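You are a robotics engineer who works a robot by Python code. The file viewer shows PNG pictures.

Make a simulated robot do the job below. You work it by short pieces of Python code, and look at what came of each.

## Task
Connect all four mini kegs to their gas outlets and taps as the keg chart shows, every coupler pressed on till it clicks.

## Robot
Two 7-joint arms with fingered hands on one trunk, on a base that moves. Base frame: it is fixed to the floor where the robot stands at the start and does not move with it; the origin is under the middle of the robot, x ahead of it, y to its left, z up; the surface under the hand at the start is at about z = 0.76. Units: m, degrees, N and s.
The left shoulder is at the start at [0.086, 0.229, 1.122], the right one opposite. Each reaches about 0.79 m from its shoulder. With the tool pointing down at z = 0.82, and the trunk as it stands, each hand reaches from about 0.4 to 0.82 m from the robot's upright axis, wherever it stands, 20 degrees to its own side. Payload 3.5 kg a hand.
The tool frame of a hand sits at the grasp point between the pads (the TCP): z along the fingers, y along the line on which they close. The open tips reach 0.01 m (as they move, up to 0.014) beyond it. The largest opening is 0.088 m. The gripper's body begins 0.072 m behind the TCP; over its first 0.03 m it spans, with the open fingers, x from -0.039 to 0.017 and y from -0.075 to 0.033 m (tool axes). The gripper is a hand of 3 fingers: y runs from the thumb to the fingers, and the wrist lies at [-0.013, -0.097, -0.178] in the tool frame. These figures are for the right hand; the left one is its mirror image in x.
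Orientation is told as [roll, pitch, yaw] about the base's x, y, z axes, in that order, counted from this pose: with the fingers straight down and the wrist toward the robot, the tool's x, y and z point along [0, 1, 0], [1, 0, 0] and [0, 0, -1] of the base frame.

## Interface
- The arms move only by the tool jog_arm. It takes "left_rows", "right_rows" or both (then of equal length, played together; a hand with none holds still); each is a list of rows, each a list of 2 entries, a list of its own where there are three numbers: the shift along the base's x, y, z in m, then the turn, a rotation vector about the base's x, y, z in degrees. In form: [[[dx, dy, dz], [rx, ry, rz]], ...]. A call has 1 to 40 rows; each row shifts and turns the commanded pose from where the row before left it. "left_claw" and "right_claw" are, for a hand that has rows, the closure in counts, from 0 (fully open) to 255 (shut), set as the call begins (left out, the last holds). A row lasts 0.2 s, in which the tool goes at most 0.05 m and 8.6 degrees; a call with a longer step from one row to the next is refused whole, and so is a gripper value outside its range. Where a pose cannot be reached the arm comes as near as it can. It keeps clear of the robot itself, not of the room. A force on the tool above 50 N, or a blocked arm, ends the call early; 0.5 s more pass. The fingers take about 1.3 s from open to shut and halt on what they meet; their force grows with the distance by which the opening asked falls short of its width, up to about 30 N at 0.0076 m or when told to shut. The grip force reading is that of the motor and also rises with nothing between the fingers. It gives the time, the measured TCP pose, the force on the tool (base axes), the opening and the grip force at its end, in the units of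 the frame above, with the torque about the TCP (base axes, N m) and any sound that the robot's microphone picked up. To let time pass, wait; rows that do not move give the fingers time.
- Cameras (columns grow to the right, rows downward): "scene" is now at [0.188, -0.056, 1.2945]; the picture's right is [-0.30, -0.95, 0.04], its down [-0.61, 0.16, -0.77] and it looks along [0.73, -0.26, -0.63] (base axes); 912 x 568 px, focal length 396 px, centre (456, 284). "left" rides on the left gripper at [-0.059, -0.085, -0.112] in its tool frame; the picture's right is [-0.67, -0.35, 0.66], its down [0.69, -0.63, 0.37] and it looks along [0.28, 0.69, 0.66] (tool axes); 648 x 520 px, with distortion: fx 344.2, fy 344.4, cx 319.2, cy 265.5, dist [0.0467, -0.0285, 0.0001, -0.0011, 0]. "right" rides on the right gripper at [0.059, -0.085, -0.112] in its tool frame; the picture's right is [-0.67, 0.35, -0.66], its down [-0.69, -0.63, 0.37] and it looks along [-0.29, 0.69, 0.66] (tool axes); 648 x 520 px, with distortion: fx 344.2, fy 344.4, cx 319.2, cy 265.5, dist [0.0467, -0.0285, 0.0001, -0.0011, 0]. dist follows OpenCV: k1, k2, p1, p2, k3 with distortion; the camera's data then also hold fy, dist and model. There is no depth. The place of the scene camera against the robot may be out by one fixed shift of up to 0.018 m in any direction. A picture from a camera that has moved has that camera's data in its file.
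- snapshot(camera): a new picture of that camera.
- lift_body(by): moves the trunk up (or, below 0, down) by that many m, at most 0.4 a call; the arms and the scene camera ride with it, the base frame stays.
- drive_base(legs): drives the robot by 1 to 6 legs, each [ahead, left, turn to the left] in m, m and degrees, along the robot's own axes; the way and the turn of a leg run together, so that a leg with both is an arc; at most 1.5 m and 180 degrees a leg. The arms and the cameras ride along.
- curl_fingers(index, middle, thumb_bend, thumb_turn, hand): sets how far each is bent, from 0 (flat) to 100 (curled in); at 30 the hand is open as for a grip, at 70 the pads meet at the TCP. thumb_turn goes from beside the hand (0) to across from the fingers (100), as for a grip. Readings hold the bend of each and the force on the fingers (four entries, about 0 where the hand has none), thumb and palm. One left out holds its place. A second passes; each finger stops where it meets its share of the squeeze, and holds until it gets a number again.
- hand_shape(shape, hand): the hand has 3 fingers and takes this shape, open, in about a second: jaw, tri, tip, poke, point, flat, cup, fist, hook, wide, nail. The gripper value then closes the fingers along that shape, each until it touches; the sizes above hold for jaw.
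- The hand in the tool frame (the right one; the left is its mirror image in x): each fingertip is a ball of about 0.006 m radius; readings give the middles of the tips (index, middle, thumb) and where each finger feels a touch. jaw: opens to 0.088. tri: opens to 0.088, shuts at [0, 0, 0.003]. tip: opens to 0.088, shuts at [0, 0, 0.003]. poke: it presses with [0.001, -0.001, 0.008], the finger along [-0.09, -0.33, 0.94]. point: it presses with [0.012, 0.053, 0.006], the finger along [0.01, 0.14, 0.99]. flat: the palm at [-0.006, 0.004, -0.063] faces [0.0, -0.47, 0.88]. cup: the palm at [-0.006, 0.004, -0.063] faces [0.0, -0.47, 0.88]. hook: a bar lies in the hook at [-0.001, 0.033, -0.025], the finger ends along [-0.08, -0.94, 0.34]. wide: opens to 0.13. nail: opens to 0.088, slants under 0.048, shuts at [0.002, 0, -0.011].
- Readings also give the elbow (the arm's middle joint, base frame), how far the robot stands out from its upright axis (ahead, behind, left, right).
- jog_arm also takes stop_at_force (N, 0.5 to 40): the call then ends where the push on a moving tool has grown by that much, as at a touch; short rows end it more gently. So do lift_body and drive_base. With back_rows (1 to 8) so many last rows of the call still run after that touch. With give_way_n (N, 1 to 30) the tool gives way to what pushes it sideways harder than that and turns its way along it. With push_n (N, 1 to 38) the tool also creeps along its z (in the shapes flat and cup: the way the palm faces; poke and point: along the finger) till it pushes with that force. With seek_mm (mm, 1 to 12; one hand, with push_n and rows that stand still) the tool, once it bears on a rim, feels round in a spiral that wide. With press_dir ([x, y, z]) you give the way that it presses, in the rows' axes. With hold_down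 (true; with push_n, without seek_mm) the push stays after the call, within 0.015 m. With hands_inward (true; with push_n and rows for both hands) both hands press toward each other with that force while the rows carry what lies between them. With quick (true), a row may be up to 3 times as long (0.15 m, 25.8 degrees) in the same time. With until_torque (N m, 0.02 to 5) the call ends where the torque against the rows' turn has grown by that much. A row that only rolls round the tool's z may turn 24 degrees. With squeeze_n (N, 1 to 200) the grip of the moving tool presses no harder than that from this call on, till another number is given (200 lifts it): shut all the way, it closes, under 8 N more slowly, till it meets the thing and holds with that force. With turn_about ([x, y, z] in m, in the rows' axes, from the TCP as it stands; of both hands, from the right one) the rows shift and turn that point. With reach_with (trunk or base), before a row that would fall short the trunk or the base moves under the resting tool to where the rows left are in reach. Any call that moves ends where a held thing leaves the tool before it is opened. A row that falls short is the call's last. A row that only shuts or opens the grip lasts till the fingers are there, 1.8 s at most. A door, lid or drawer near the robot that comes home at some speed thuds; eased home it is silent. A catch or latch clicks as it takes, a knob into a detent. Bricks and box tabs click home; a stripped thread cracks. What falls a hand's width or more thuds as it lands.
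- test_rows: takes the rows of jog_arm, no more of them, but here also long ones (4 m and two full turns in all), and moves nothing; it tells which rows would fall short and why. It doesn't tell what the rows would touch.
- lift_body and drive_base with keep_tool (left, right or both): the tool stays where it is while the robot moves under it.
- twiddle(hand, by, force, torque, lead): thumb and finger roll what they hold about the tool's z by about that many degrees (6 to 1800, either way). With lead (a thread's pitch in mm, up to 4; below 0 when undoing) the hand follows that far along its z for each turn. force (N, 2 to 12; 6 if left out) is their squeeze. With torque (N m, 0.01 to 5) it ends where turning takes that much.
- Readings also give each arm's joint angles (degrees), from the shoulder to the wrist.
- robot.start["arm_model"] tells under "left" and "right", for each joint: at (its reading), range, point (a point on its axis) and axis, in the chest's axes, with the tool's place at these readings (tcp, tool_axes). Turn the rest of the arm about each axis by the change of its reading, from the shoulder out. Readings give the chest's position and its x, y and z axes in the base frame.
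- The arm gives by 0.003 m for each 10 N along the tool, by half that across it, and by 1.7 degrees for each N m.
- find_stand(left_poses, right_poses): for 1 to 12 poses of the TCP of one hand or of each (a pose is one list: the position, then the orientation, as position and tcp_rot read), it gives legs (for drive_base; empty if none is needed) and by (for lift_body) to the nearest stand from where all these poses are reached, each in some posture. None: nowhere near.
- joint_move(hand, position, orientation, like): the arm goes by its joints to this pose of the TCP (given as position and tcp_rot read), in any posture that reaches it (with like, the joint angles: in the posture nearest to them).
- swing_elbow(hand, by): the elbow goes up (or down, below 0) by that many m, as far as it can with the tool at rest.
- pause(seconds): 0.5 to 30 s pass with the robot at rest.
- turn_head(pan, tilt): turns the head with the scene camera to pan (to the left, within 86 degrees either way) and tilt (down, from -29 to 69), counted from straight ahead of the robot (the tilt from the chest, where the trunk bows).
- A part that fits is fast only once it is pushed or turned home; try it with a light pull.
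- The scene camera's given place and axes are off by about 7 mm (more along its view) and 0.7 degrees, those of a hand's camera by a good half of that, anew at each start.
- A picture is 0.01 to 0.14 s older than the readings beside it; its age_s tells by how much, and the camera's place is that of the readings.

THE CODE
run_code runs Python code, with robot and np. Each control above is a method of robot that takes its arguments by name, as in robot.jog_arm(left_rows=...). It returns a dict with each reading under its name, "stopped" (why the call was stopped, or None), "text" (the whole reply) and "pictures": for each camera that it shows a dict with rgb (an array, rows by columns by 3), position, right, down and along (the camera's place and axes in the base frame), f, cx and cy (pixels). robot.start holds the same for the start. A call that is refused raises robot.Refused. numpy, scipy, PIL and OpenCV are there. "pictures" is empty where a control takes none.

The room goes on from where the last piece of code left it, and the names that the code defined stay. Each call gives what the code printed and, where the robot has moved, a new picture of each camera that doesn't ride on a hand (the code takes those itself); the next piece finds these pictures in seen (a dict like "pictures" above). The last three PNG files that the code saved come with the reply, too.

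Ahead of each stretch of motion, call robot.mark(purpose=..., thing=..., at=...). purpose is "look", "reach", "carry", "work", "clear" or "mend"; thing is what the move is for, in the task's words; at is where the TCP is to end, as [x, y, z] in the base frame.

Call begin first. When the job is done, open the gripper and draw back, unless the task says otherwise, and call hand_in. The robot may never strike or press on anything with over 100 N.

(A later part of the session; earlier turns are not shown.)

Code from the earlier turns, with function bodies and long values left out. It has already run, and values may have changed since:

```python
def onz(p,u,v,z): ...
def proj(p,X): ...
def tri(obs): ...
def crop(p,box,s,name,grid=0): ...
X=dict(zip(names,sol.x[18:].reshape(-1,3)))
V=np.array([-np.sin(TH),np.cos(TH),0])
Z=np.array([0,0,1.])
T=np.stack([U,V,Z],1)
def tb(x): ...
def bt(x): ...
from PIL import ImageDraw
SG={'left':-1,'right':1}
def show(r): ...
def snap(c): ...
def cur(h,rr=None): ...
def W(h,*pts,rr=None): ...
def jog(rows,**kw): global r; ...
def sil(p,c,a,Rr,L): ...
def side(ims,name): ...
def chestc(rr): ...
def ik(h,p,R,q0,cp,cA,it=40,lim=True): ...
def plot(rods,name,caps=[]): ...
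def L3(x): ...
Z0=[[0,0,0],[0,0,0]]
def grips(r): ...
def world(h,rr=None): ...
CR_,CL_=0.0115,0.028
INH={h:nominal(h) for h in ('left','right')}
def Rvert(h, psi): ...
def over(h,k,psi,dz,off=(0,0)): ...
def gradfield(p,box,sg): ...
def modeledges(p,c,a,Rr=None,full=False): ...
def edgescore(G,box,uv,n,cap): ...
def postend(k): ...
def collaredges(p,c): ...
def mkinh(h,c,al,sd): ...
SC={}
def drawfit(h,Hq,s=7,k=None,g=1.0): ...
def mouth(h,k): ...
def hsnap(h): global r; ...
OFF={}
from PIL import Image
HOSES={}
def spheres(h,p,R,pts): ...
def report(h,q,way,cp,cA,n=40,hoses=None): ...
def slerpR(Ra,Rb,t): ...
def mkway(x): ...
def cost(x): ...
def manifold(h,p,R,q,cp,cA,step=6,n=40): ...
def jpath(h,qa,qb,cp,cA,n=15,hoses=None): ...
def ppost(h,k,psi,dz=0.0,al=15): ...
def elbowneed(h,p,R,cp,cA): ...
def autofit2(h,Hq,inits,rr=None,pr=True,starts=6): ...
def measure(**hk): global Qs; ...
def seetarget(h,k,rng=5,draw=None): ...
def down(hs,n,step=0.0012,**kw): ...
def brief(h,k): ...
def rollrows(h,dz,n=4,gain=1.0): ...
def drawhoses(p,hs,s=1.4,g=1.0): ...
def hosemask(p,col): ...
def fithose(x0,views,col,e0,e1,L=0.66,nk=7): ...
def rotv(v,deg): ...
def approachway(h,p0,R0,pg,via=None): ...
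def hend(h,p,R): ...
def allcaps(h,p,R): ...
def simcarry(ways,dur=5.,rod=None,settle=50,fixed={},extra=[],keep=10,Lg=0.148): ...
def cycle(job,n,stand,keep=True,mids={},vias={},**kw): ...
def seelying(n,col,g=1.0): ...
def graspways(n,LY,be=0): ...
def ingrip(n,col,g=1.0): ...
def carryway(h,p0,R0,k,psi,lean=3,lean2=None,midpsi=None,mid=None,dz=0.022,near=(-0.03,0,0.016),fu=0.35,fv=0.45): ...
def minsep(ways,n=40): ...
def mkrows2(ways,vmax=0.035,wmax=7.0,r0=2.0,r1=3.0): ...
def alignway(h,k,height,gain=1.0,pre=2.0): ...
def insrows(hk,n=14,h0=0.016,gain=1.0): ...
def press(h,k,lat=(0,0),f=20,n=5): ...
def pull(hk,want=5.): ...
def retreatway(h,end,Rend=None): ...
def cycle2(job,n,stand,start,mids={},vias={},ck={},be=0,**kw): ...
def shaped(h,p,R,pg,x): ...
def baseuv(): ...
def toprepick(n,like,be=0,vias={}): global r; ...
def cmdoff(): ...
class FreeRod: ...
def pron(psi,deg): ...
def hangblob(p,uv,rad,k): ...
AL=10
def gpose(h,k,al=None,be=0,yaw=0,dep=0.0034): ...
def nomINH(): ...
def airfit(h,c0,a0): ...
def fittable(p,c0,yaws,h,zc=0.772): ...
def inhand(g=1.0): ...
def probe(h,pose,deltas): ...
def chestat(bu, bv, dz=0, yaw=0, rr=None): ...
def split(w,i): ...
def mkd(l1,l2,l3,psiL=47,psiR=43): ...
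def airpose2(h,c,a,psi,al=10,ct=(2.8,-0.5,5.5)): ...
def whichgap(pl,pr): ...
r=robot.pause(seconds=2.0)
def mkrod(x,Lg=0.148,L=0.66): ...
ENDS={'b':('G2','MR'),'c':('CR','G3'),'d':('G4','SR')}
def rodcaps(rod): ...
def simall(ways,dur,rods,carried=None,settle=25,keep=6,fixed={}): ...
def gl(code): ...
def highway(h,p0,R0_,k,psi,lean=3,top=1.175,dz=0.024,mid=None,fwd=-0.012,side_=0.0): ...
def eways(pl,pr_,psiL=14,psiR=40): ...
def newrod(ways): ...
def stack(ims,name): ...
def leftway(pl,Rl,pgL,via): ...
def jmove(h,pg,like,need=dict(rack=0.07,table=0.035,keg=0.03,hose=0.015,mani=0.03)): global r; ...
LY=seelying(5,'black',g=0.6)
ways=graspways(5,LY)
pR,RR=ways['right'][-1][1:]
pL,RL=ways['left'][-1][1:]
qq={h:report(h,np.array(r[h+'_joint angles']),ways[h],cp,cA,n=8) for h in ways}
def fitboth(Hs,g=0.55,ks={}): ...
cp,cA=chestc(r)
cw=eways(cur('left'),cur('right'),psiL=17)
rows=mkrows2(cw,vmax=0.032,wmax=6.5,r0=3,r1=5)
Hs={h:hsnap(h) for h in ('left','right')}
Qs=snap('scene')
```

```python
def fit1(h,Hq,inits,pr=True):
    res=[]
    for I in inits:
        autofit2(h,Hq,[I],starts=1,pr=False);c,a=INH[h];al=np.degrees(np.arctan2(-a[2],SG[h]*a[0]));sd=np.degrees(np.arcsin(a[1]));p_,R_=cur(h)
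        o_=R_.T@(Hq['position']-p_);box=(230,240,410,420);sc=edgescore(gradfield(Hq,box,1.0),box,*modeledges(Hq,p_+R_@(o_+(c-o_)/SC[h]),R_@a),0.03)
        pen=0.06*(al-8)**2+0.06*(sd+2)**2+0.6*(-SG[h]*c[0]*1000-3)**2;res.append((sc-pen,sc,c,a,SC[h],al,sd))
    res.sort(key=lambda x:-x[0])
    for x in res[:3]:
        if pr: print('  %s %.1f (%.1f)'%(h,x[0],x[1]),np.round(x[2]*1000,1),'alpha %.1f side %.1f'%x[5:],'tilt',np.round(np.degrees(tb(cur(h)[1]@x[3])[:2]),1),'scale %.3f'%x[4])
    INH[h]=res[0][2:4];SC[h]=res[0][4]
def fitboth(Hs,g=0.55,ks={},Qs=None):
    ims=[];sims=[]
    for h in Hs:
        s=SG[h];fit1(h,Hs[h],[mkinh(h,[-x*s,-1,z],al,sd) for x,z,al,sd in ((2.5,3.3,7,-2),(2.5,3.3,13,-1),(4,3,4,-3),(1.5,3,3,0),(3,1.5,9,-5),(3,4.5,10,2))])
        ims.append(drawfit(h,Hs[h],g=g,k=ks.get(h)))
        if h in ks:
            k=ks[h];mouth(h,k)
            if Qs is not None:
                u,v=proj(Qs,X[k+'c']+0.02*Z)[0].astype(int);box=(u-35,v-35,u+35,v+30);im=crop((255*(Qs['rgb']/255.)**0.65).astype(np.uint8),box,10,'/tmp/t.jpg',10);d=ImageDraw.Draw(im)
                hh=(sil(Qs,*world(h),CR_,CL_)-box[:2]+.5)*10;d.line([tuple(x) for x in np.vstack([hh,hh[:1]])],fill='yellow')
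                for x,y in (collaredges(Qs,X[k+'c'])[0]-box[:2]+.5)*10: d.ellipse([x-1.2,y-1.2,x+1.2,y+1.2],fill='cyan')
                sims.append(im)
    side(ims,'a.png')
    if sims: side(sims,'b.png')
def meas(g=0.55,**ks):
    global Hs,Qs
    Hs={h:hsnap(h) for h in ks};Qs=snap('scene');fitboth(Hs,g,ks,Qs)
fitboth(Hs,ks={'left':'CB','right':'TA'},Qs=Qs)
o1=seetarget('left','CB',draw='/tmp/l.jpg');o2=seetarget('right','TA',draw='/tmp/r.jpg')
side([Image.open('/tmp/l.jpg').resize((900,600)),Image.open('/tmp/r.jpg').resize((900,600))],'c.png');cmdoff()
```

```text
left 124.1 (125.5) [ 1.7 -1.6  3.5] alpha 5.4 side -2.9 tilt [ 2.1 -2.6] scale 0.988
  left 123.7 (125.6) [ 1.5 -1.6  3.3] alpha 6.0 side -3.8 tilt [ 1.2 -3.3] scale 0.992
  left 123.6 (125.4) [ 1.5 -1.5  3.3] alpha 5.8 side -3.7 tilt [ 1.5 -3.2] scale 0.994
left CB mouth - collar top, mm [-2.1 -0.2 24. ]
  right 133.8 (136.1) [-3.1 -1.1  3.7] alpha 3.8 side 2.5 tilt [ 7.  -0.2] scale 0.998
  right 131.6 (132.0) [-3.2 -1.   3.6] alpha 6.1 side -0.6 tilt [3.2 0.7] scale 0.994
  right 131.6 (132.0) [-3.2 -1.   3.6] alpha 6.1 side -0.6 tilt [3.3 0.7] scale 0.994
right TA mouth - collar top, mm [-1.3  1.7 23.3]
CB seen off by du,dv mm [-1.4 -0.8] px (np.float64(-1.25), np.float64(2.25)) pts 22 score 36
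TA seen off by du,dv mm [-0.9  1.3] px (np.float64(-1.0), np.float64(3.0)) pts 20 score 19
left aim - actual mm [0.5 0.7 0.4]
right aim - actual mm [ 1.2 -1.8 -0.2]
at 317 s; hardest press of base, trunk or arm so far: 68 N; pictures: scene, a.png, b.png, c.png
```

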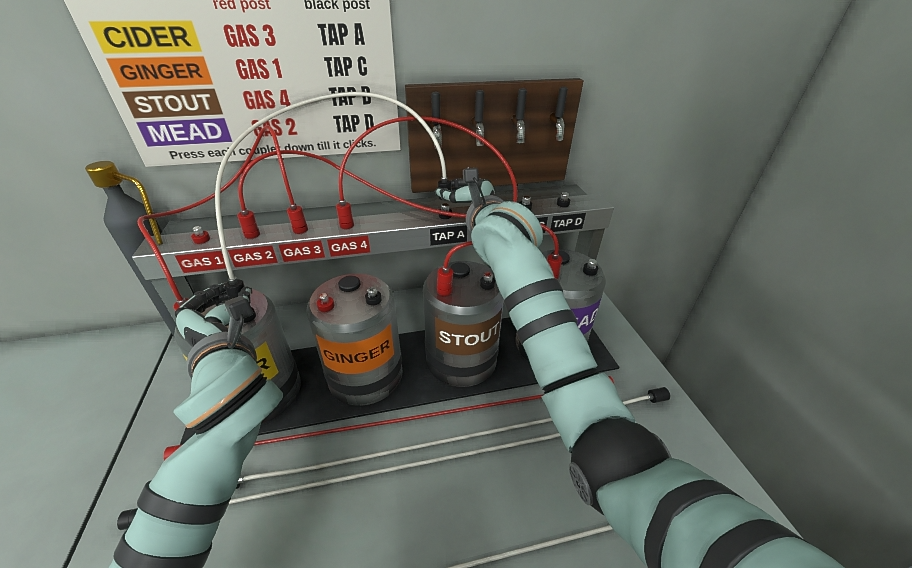

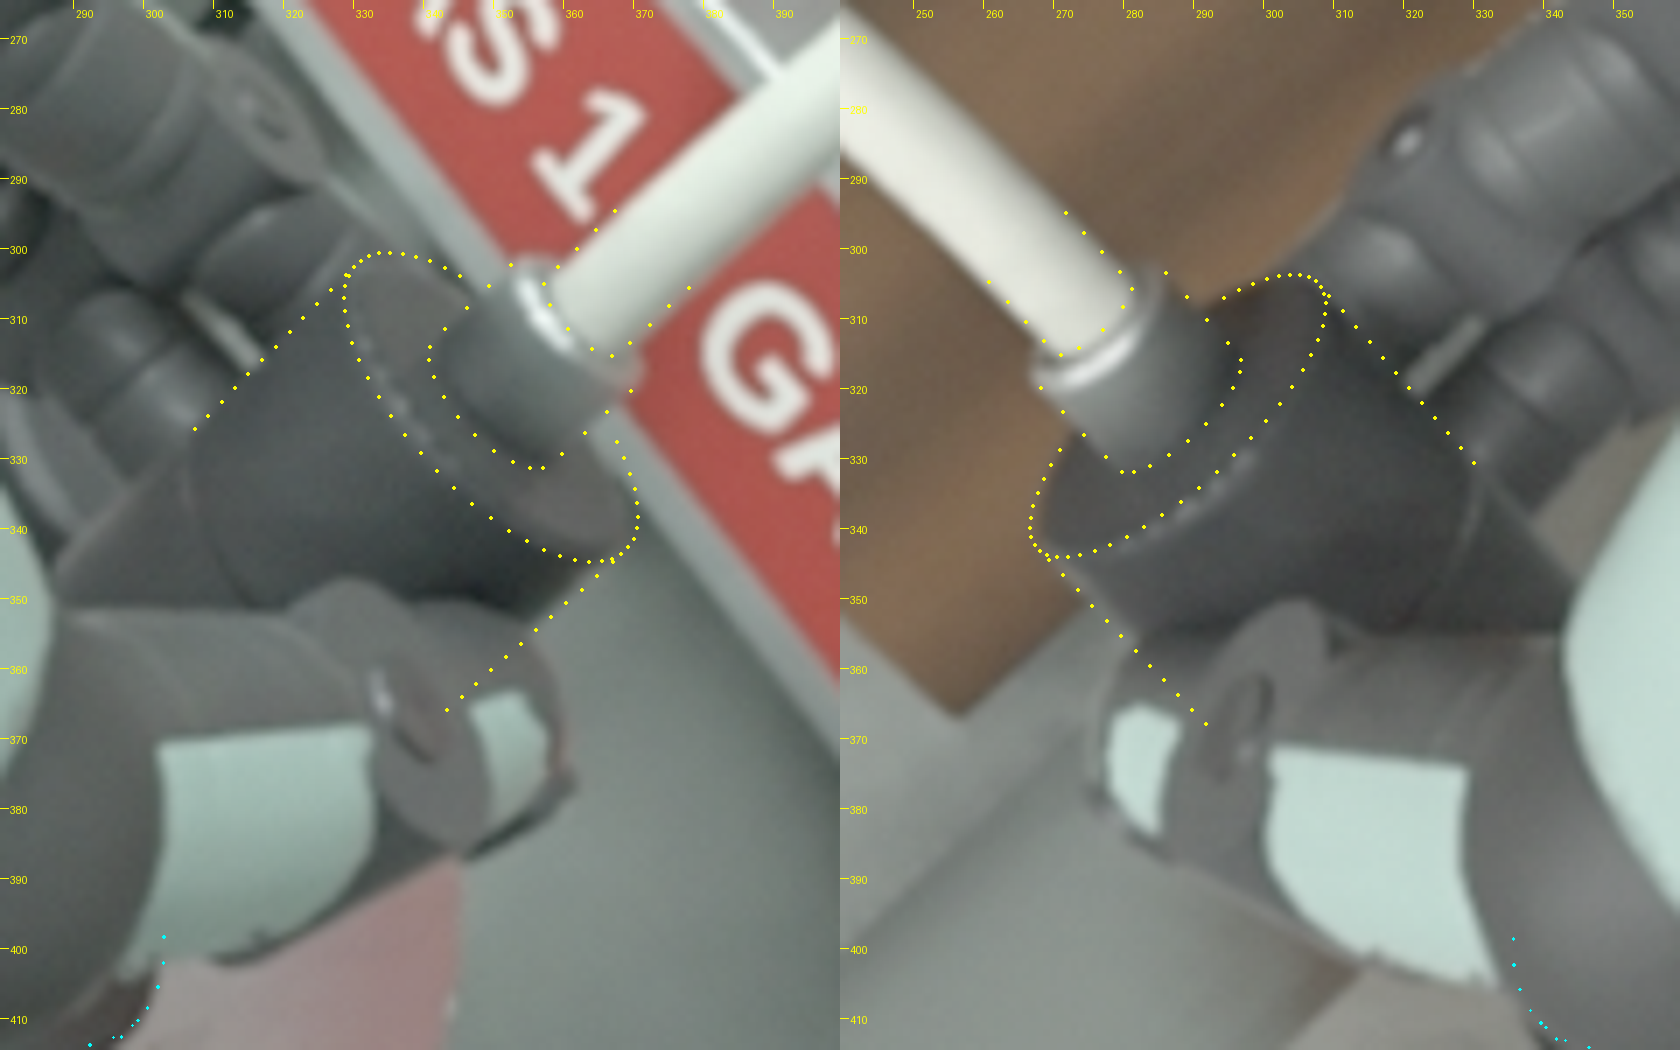

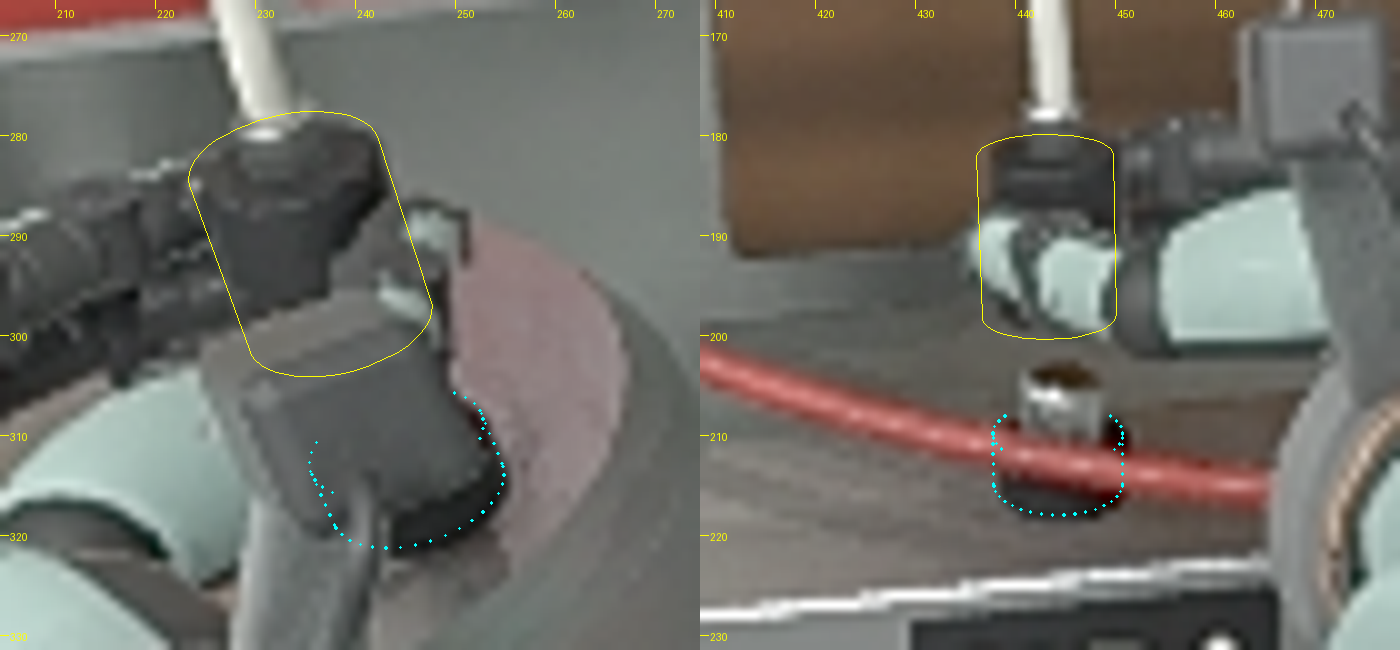

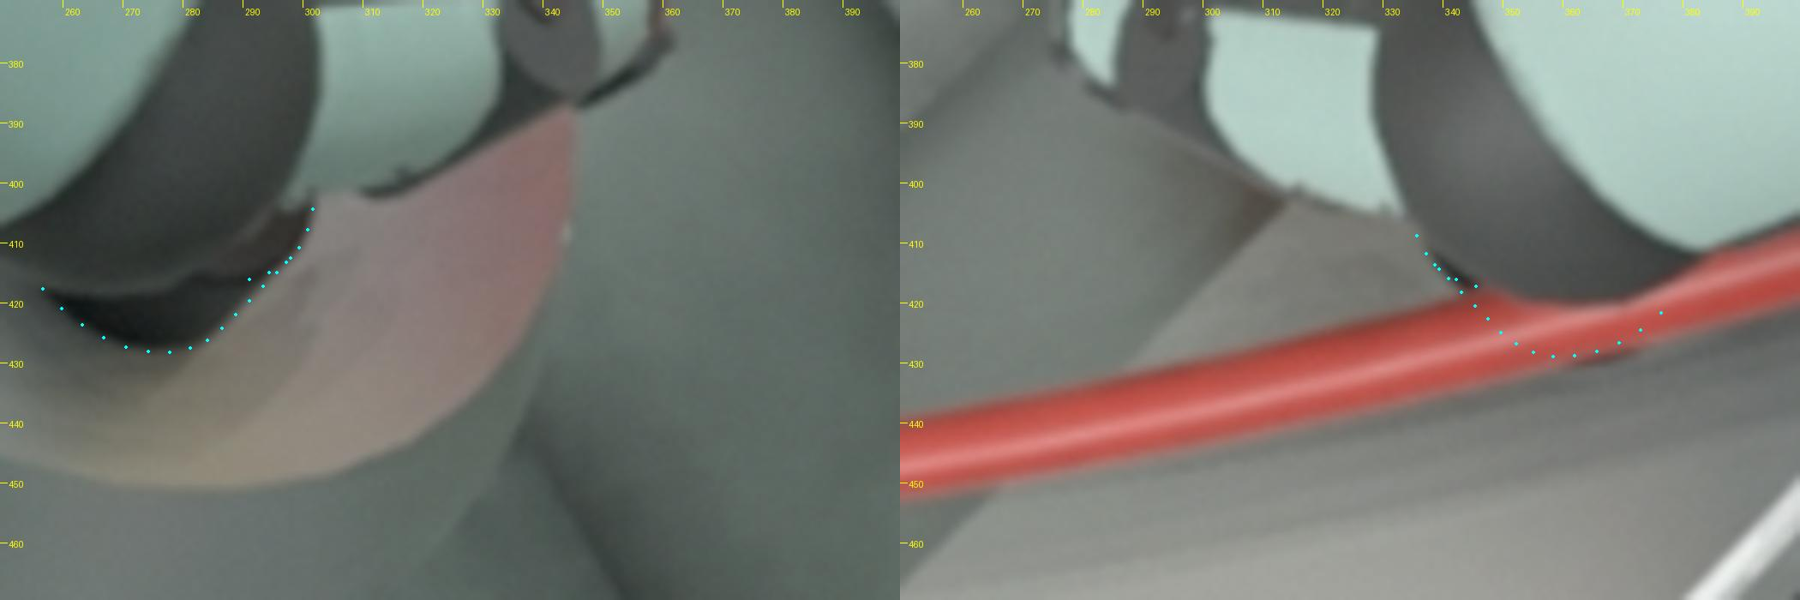

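```python
INH['right']=mkinh('right',[-3.2,-1.0,3.6],5.6,0)
OFF['CB']=np.array([-0.0016,-0.0007]);OFF['TA']=np.array([-0.0009,0.0006])
robot.mark(purpose='work',thing='black couplers onto the Cider keg and TAP A',at=L3(over('right','TA',40,0)[0]))
jog(insrows({'left':'CB','right':'TA'},n=11,gain=0.8),stop_at_force=6);brief('left','CB');brief('right','TA')
```

```text
left CB mouth - collar top, mm [-2.8  0.2  6.1]
   stopped stopped in row 15 (left hand): the force on the tool changed by as much as was asked; the commanded pose now lies on the row's line, as far along as the tool got F [ 2.  -0.1  1.2] open 0.0126 [] touch [[-0.0062, 0.0096, 0.0029], [0.0089, 0.0103, 0.0027], [-0.0003, -0.0133, 0.0032]]
right TA mouth - collar top, mm [ 0.3 -0.2  4.5]
   stopped stopped in row 15 (left hand): the force on the tool changed by as much as was asked; the commanded pose now lies on the row's line, as far along as the tool got F [-1.9 -0.9  2.9] open 0.0141 [] touch [[0.0045, 0.009, 0.0025], [-0.0095, 0.0095, 0.0026], [-0.0006, -0.013, 0.0021]]
at 321 s; hardest press of base, trunk or arm so far: 68 N; pictures: scene
```

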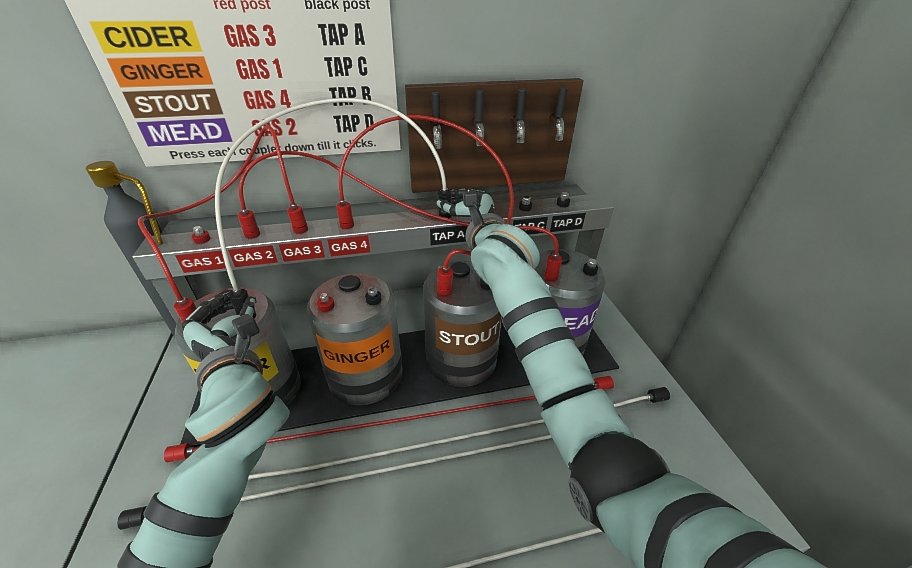

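```python
okR=press('right','TA',(-0.0006,0),f=20,n=7);print(okR)
okL=press('left','CB',(0.0008,0),f=20,n=8);print(okL)
if okR and okL: pull({'left':'CB','right':'TA'},want=5)
```

```text
right TA mouth - collar top, mm [-1.1 -0.5 -5.3]
   stopped None F [ 1.2 -1.3 14.6] open 0.0147 ['heard: snap'] touch [[0.0078, 0.0112, 0.0036], [-0.0101, 0.0101, 0.0041], [0.0024, -0.0118, 0.0017]]
True
left CB mouth - collar top, mm [-1.9 -0.1 -4.3]
   stopped None F [-0.3  2.4 17.4] open 0.0123 ['heard: snap'] touch [[-0.0072, 0.0105, 0.004], [0.0093, 0.0088, 0.0027], [-0.0024, -0.0124, 0.0031]]
True
left CB mouth - collar top, mm [-0.9  0.9  1.9]
   stopped None F [-3.8 -2.7 -5.7] open 0.0122 [] touch [[-0.0063, 0.0079, 0.0041], [0.0092, 0.009, 0.0031], [0.0021, -0.0141, 0.0028]]
   mean force [-4.28, -1.24, -5.03]
right TA mouth - collar top, mm [ 0.  -0.9 -3. ]
   stopped None F [-1.9  0.8 -4.5] open 0.0145 [] touch [[0.0073, 0.0077, 0.0033], [-0.0082, 0.0092, 0.0031], [-0.0005, -0.0141, 0.003]]
   mean force [-2.01, 1.69, -3.95]
at 326 s; hardest press of base, trunk or arm so far: 68 N; pictures: scene
```

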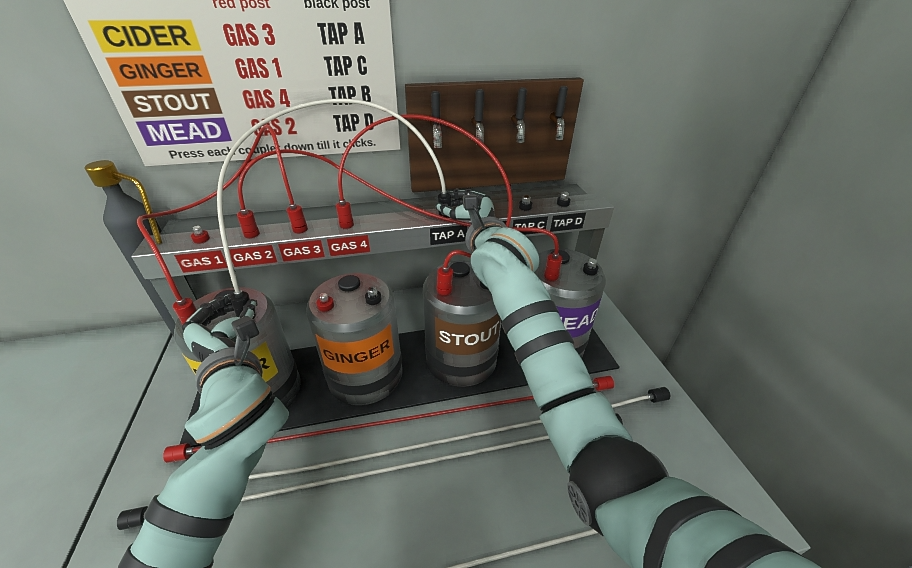

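```python
Qs=snap('scene');Hl=hsnap('left');Hr=hsnap('right')
x0=np.array([postend('CB')[0],[0.83,0.23,1.11],[0.91,0.21,1.19],[0.98,0.13,1.22],[0.99,0.02,1.21],[0.96,-0.07,1.15],postend('TA')[0]])
he=fithose(x0,[Qs,Hl,Hr],'white',postend('CB'),postend('TA'));print(np.round(he[::6],3))
hc=fithose(HOSES['c'],[Qs,Hl],'red',postend('CR'),postend('G3'));print(np.round(hc[::6],3))
drawhoses(Qs,[he,hc],s=2).save('a.png');side([drawhoses(Hl,[he,hc]),drawhoses(Hr,[he])],'b.png')
```

```text
left settled - reading mm [ 0.2 -1.2  0.6] deg 0.12
right settled - reading mm [-0.6  0.7  2.1] deg 0.13
[[ 0.802  0.226  1.002]
 [ 0.812  0.217  1.068]
 [ 0.836  0.21   1.133]
 [ 0.879  0.203  1.187]
 [ 0.934  0.179  1.208]
 [ 0.98   0.132  1.195]
 [ 1.007  0.072  1.188]
 [ 1.009  0.004  1.182]
 [ 0.978 -0.046  1.16 ]
 [ 0.945 -0.075  1.118]
 [ 0.942 -0.094  1.057]]
[[0.801 0.296 1.003]
 [0.822 0.307 1.061]
 [0.872 0.335 1.08 ]
 [0.933 0.353 1.061]
 [0.99  0.338 1.038]
 [1.038 0.296 1.039]
 [1.068 0.248 1.07 ]
 [1.062 0.206 1.12 ]
 [1.016 0.173 1.146]
 [0.961 0.155 1.119]
 [0.941 0.151 1.057]]
at 326 s; hardest press of base, trunk or arm so far: 68 N; pictures: a.png, b.png
```

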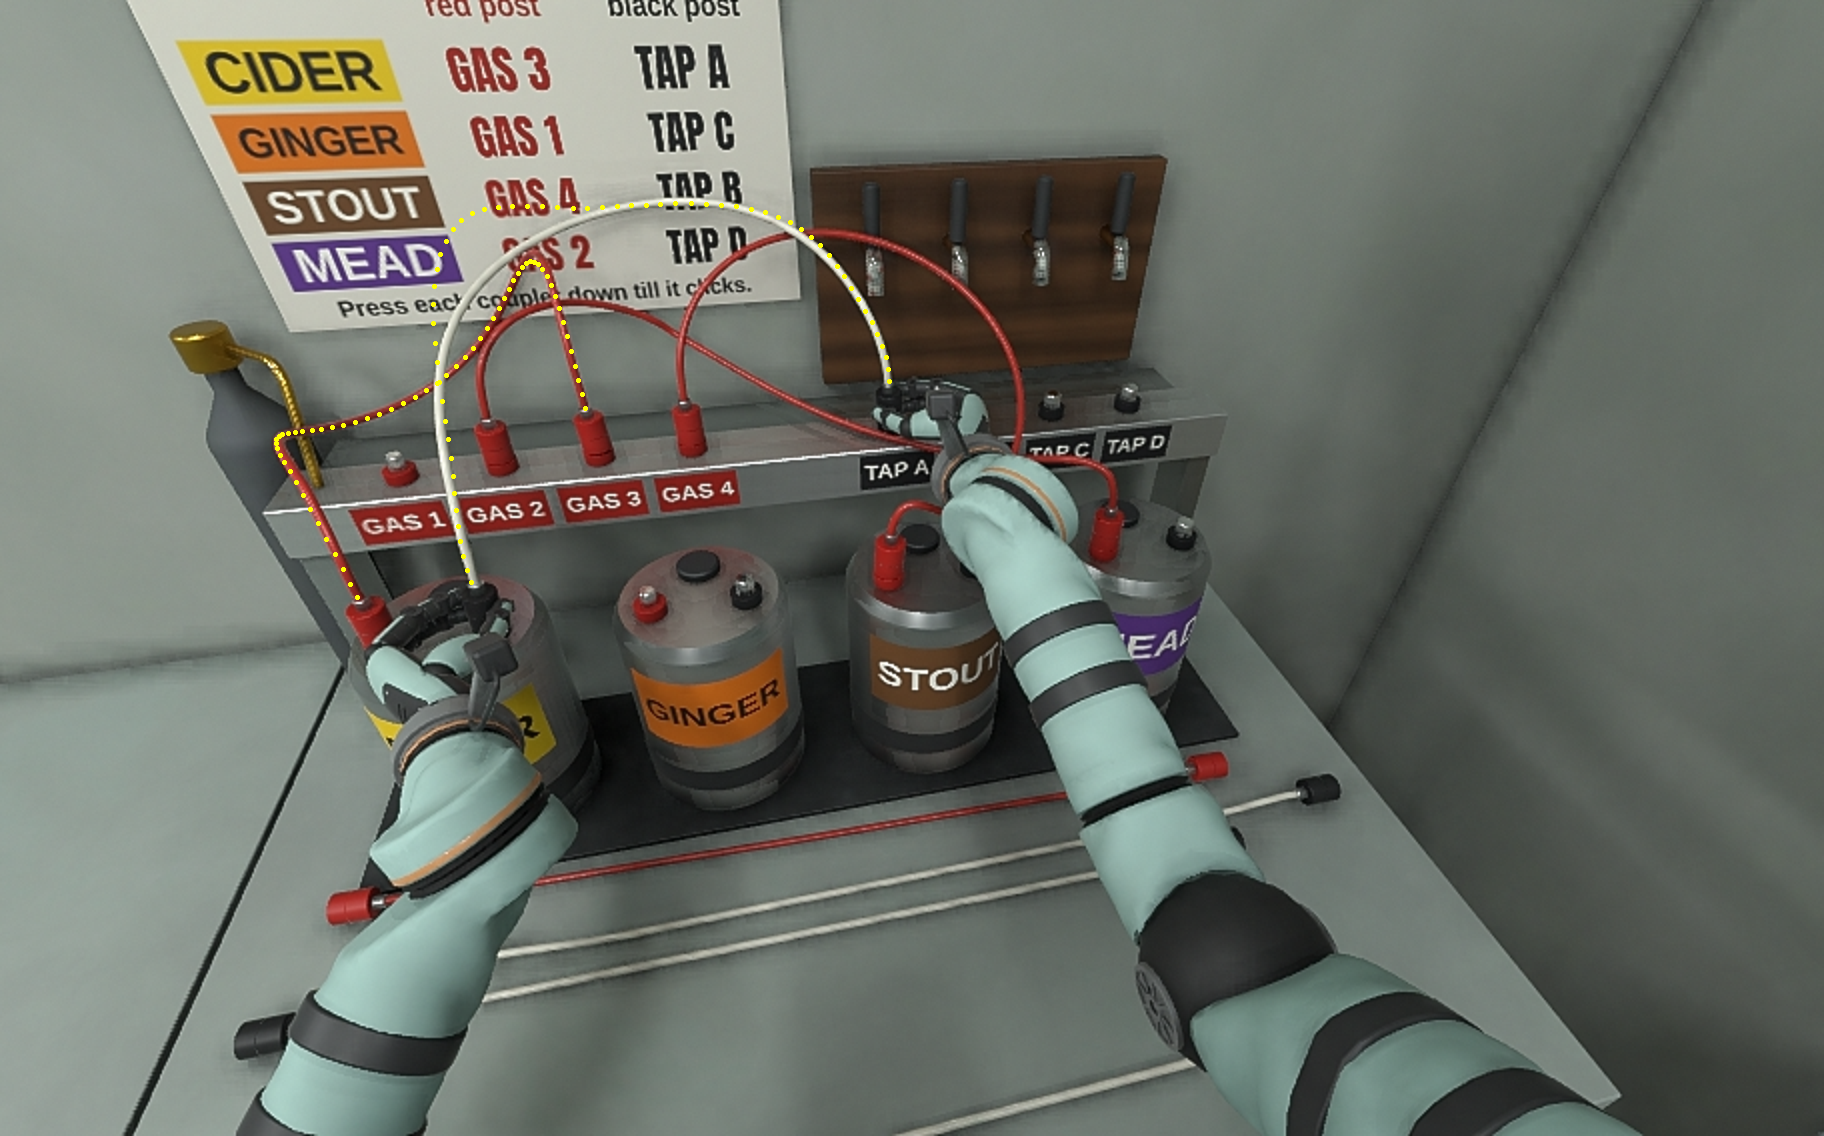

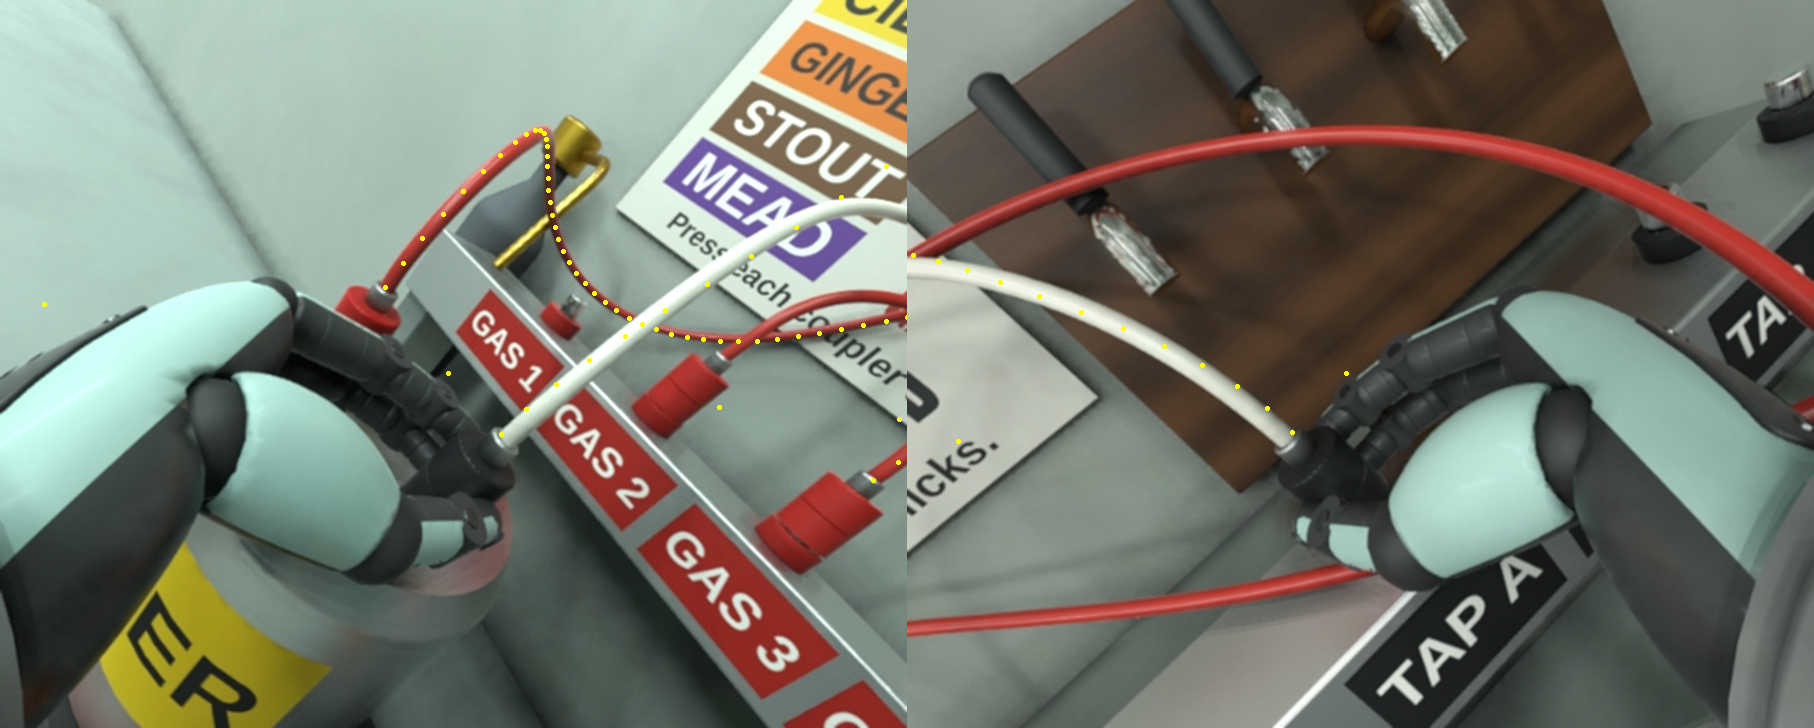

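```python
HOSES['e']=he;HOSES['c']=hc;ENDS['e']=('CB','TA')
side([crop(Qs,(75,150,215,290),6,'/tmp/t.jpg',10),crop(Hl,(290,70,450,250),5,'/tmp/t.jpg',10)],'a.png')
```

```text
at 326 s; hardest press of base, trunk or arm so far: 68 N; pictures: a.png
```

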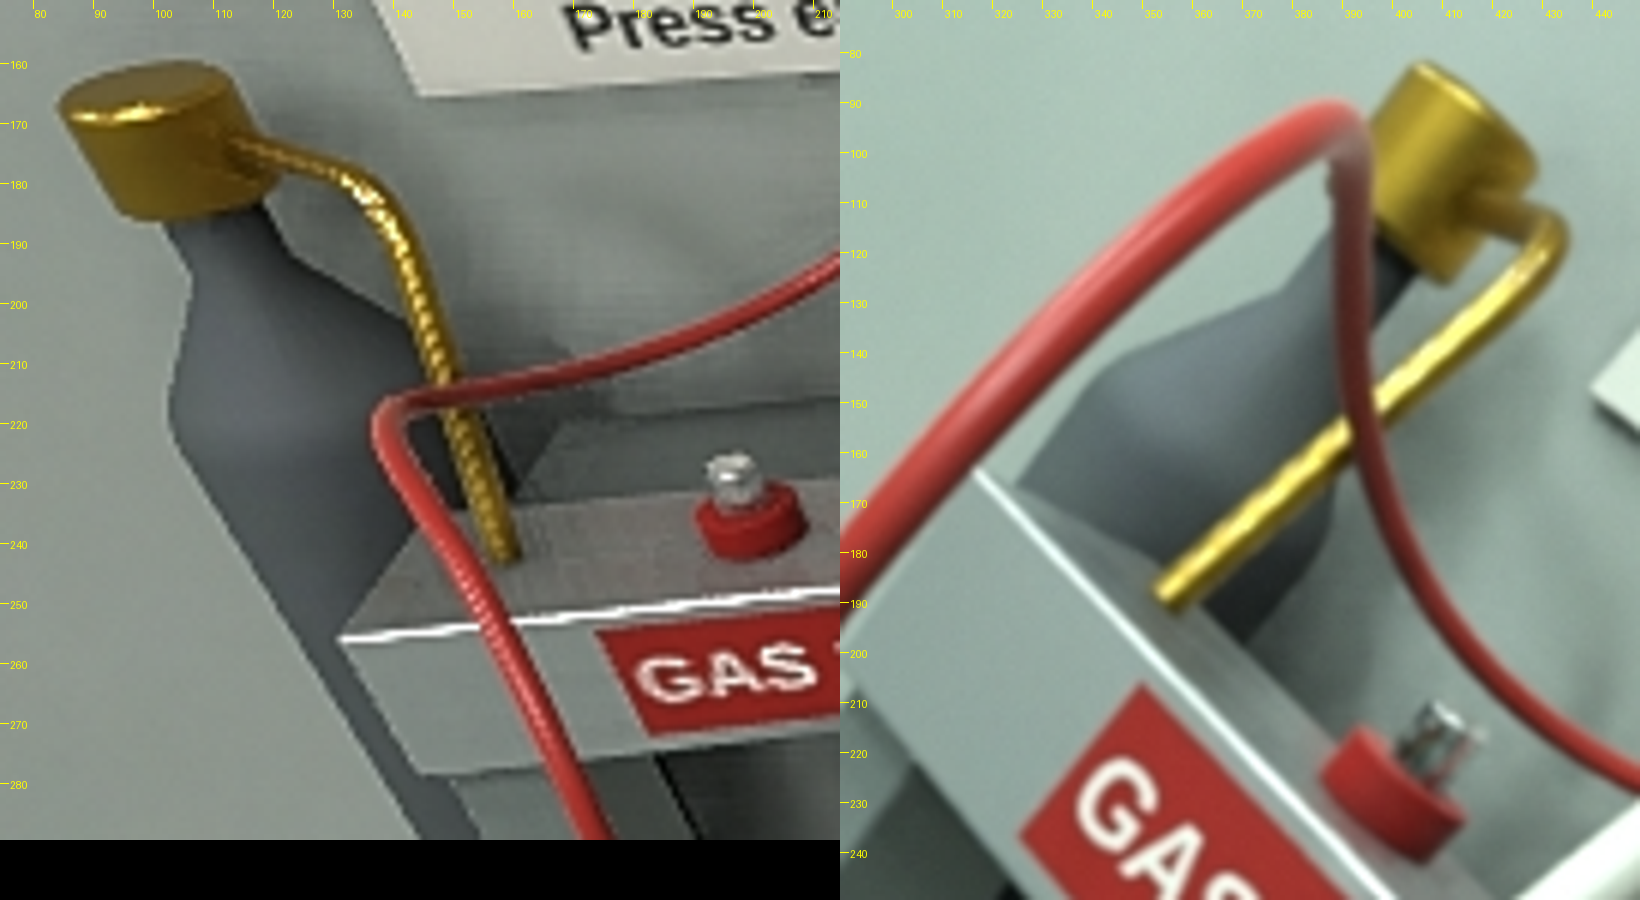

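```python
PIPE=[]
for a_,b_ in (((158.5,242),(355,189.5)),((137,184),(431,119)),((114,174),(416,110)),((102,174),(410,104))):
    x_,res=tri([(Qs,*a_),(Hl,*b_)]);print(np.round(tb(x_),3),res);PIPE.append(tb(x_))
print(np.round(tb(onz(Qs,158.5,242,1.011)),3))
pipe=np.vstack([np.linspace(PIPE[0],PIPE[1],20),np.linspace(PIPE[1],PIPE[3],10)])
nomINH()
def capgap(h,pr,P,rad=0.004):
    o=[]
    for i,(a,b,rr) in enumerate(allcaps(h,*pr)):
        o.append((round(float(np.linalg.norm(np.linspace(a,b,8)[:,None]-P[None],axis=2).min()-rr-rad),3),i))
    return sorted(o)[:2]
crc=np.linspace(tb(X['CRc']),tb(X['CRc'])+[0,0,0.03],5);g2c=np.linspace(tb(X['G2c']),tb(X['G2c'])+[0,0,0.03],5)
cp,cA=chestc(r)
for psi in (10,20,30,40,50):
    pr=over('left','G1',psi,0);print(psi,'pipe',capgap('left',pr,pipe),'CR',capgap('left',pr,crc,0.0115),'G2',capgap('left',pr,g2c,0.0115),'e',capgap('left',pr,he,0.003),'c',capgap('left',pr,hc,0.003),'q4 %.0f'%elbowneed('left',*pr,cp,cA))
```

```text
[0.94  0.36  1.012] [array([ 0.3, -0.2]), array([-0.4, -0.2])]
[0.966 0.362 1.097] [array([ 0.5, -0.2]), array([-0.7, -0.4])]
[1.002 0.404 1.101] [array([ 0.1, -0.1]), array([-0.2, -0.1])]
[1.004 0.419 1.102] [array([ 1.5, -0.7]), array([-1.9, -0.9])]
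[0.942 0.361 1.011]
10 pipe [(0.021, 1), (0.022, 3)] CR [(0.014, 7), (0.025, 6)] G2 [(0.029, 5), (0.035, 4)] e [(-0.001, 7), (0.002, 8)] c [(-0.009, 6), (-0.008, 7)] q4 65
20 pipe [(0.014, 3), (0.015, 1)] CR [(0.008, 7), (0.022, 6)] G2 [(0.037, 5), (0.039, 4)] e [(0.023, 8), (0.025, 7)] c [(-0.025, 6), (-0.025, 7)] q4 69
30 pipe [(0.005, 3), (0.007, 1)] CR [(0.011, 7), (0.027, 6)] G2 [(0.041, 4), (0.045, 5)] e [(0.046, 8), (0.05, 7)] c [(-0.022, 7), (-0.011, 6)] q4 70
40 pipe [(-0.002, 3), (-0.0, 1)] CR [(0.022, 7), (0.039, 6)] G2 [(0.043, 4), (0.052, 5)] e [(0.068, 8), (0.075, 7)] c [(-0.008, 2), (-0.006, 0)] q4 67
50 pipe [(-0.006, 3), (-0.003, 1)] CR [(0.039, 7), (0.055, 6)] G2 [(0.046, 4), (0.059, 5)] e [(0.09, 8), (0.098, 7)] c [(-0.01, 2), (-0.005, 0)] q4 62
at 326 s; hardest press of base, trunk or arm so far: 68 N; pictures: none, as the robot has not moved
```

```python
cp,cA=chestc(r);qL=np.array(r['left_joint angles']);qR=np.array(r['right_joint angles'])
INH['left']=mkinh('left',[2.6,-1.2,3.3],13,-2);INH['right']=mkinh('right',[-3,-1,3.4],7,-1)
for psi in (8,13,18):
    pr=over('left','G1',psi,0);print(psi,'pipe',capgap('left',pr,pipe),'CR',capgap('left',pr,crc,0.0115),'e',capgap('left',pr,he,0.003))
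pkL=gpose('left','L8',al=15,be=6);pkR=gpose('right','R8',be=6)
def aways(pl,pr_,psiL=14,psiR=45):
    pe,Re=over('left','G1',psiL,0.025);s=tb(pl[0]);e=tb(pe);Rm=rotv(V,4)@Rvert('left',psiL+18)
    wl=[(0,*pl),(0.11,bt([s[0]-0.008,s[1]-0.008,s[2]+0.06]),slerpR(pl[1],Rm,0.05)),(0.34,bt([0.705,0.365,0.98]),slerpR(pl[1],Rm,0.55)),(0.56,bt([0.775,0.35,1.115]),Rm),(0.8,bt([e[0]-0.025,e[1]+0.012,1.125]),rotv(V,7)@Rvert('left',psiL+3)),(1,pe,Re)]
    pe,Re=over('right','GR',psiR,0.022);s=tb(pr_[0]);Rm=rotv(V,4)@Rvert('right',psiR+8)
    wr=[(0,*pr_),(0.11,bt([s[0]-0.01,s[1]+0.012,s[2]+0.06]),slerpR(pr_[1],Rm,0.05)),(0.34,bt([0.68,-0.235,0.975]),slerpR(pr_[1],Rm,0.55)),(0.56,bt([0.70,-0.07,1.07]),Rm),(0.8,pe+T@np.array([-0.045,-0.03,0.04]),rotv(V,8)@Rvert('right',psiR+2)),(1,pe,Re)]
    return {'left':wl,'right':wr}
ways=aways(pkL,pkR)
qL8=ik('left',*pkL,np.array([22,36,-18,96,27,-71,49.]),cp,cA)[0];qR8=ik('right',*pkR,np.array([18,22,13,95,34,-71,13.]),cp,cA)[0];print(np.round(qL8),np.round(qR8))
report('left',qL8,ways['left'],cp,cA);report('right',qR8,ways['right'],cp,cA);minsep(ways)
rods={k:mkrod(HOSES[k]) for k in 'bce'};rods['a']=newrod(ways)
tr,caps=simall(ways,5.5,rods,carried='a',keep=6)
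stack([plot([t['a'] for t in tr],'/tmp/t.jpg'),plot([rods[k].x for k in rods],'/tmp/t.jpg',caps)],'a.png')
```

```text
8 pipe [(0.022, 1), (0.023, 0)] CR [(0.021, 7), (0.03, 6)] e [(-0.006, 7), (-0.001, 8)]
13 pipe [(0.019, 1), (0.019, 3)] CR [(0.016, 7), (0.027, 6)] e [(0.007, 7), (0.01, 8)]
18 pipe [(0.015, 3), (0.016, 1)] CR [(0.013, 7), (0.026, 6)] e [(0.02, 7), (0.021, 8)]
[ 28.  32. -20.  94.  27. -79.  50.] [ 20.  22.  12.  94.  35. -76.  14.]
left end q [ 60.   9.   3.  68. -19. -61. 142.] err 0.000 limit margin [ 90.  32. 127.  20. 117.  64.  30.] {'table': '0.047@0.44', 'handtable': '-0.000@0.00', 'rack': '1.000@0.00', 'keg': '0.025@0.03', 'mani': '0.034@1.00', 'hose': '-0.020@1.00'}
right end q [ 38. -20.  -8.  88. -26. -42. 117.] err 0.000 limit margin [ 86.   0. 117.  12.  96.  53.  55.] {'table': '0.023@0.44', 'handtable': '0.000@0.00', 'rack': '0.110@0.03', 'keg': '0.011@0.00', 'mani': '0.087@1.00', 'hose': '0.068@0.64'}
hand-hand gap 0.073 TCP span start 0.698 max 0.698
at 326 s; hardest press of base, trunk or arm so far: 68 N; pictures: a.png
```

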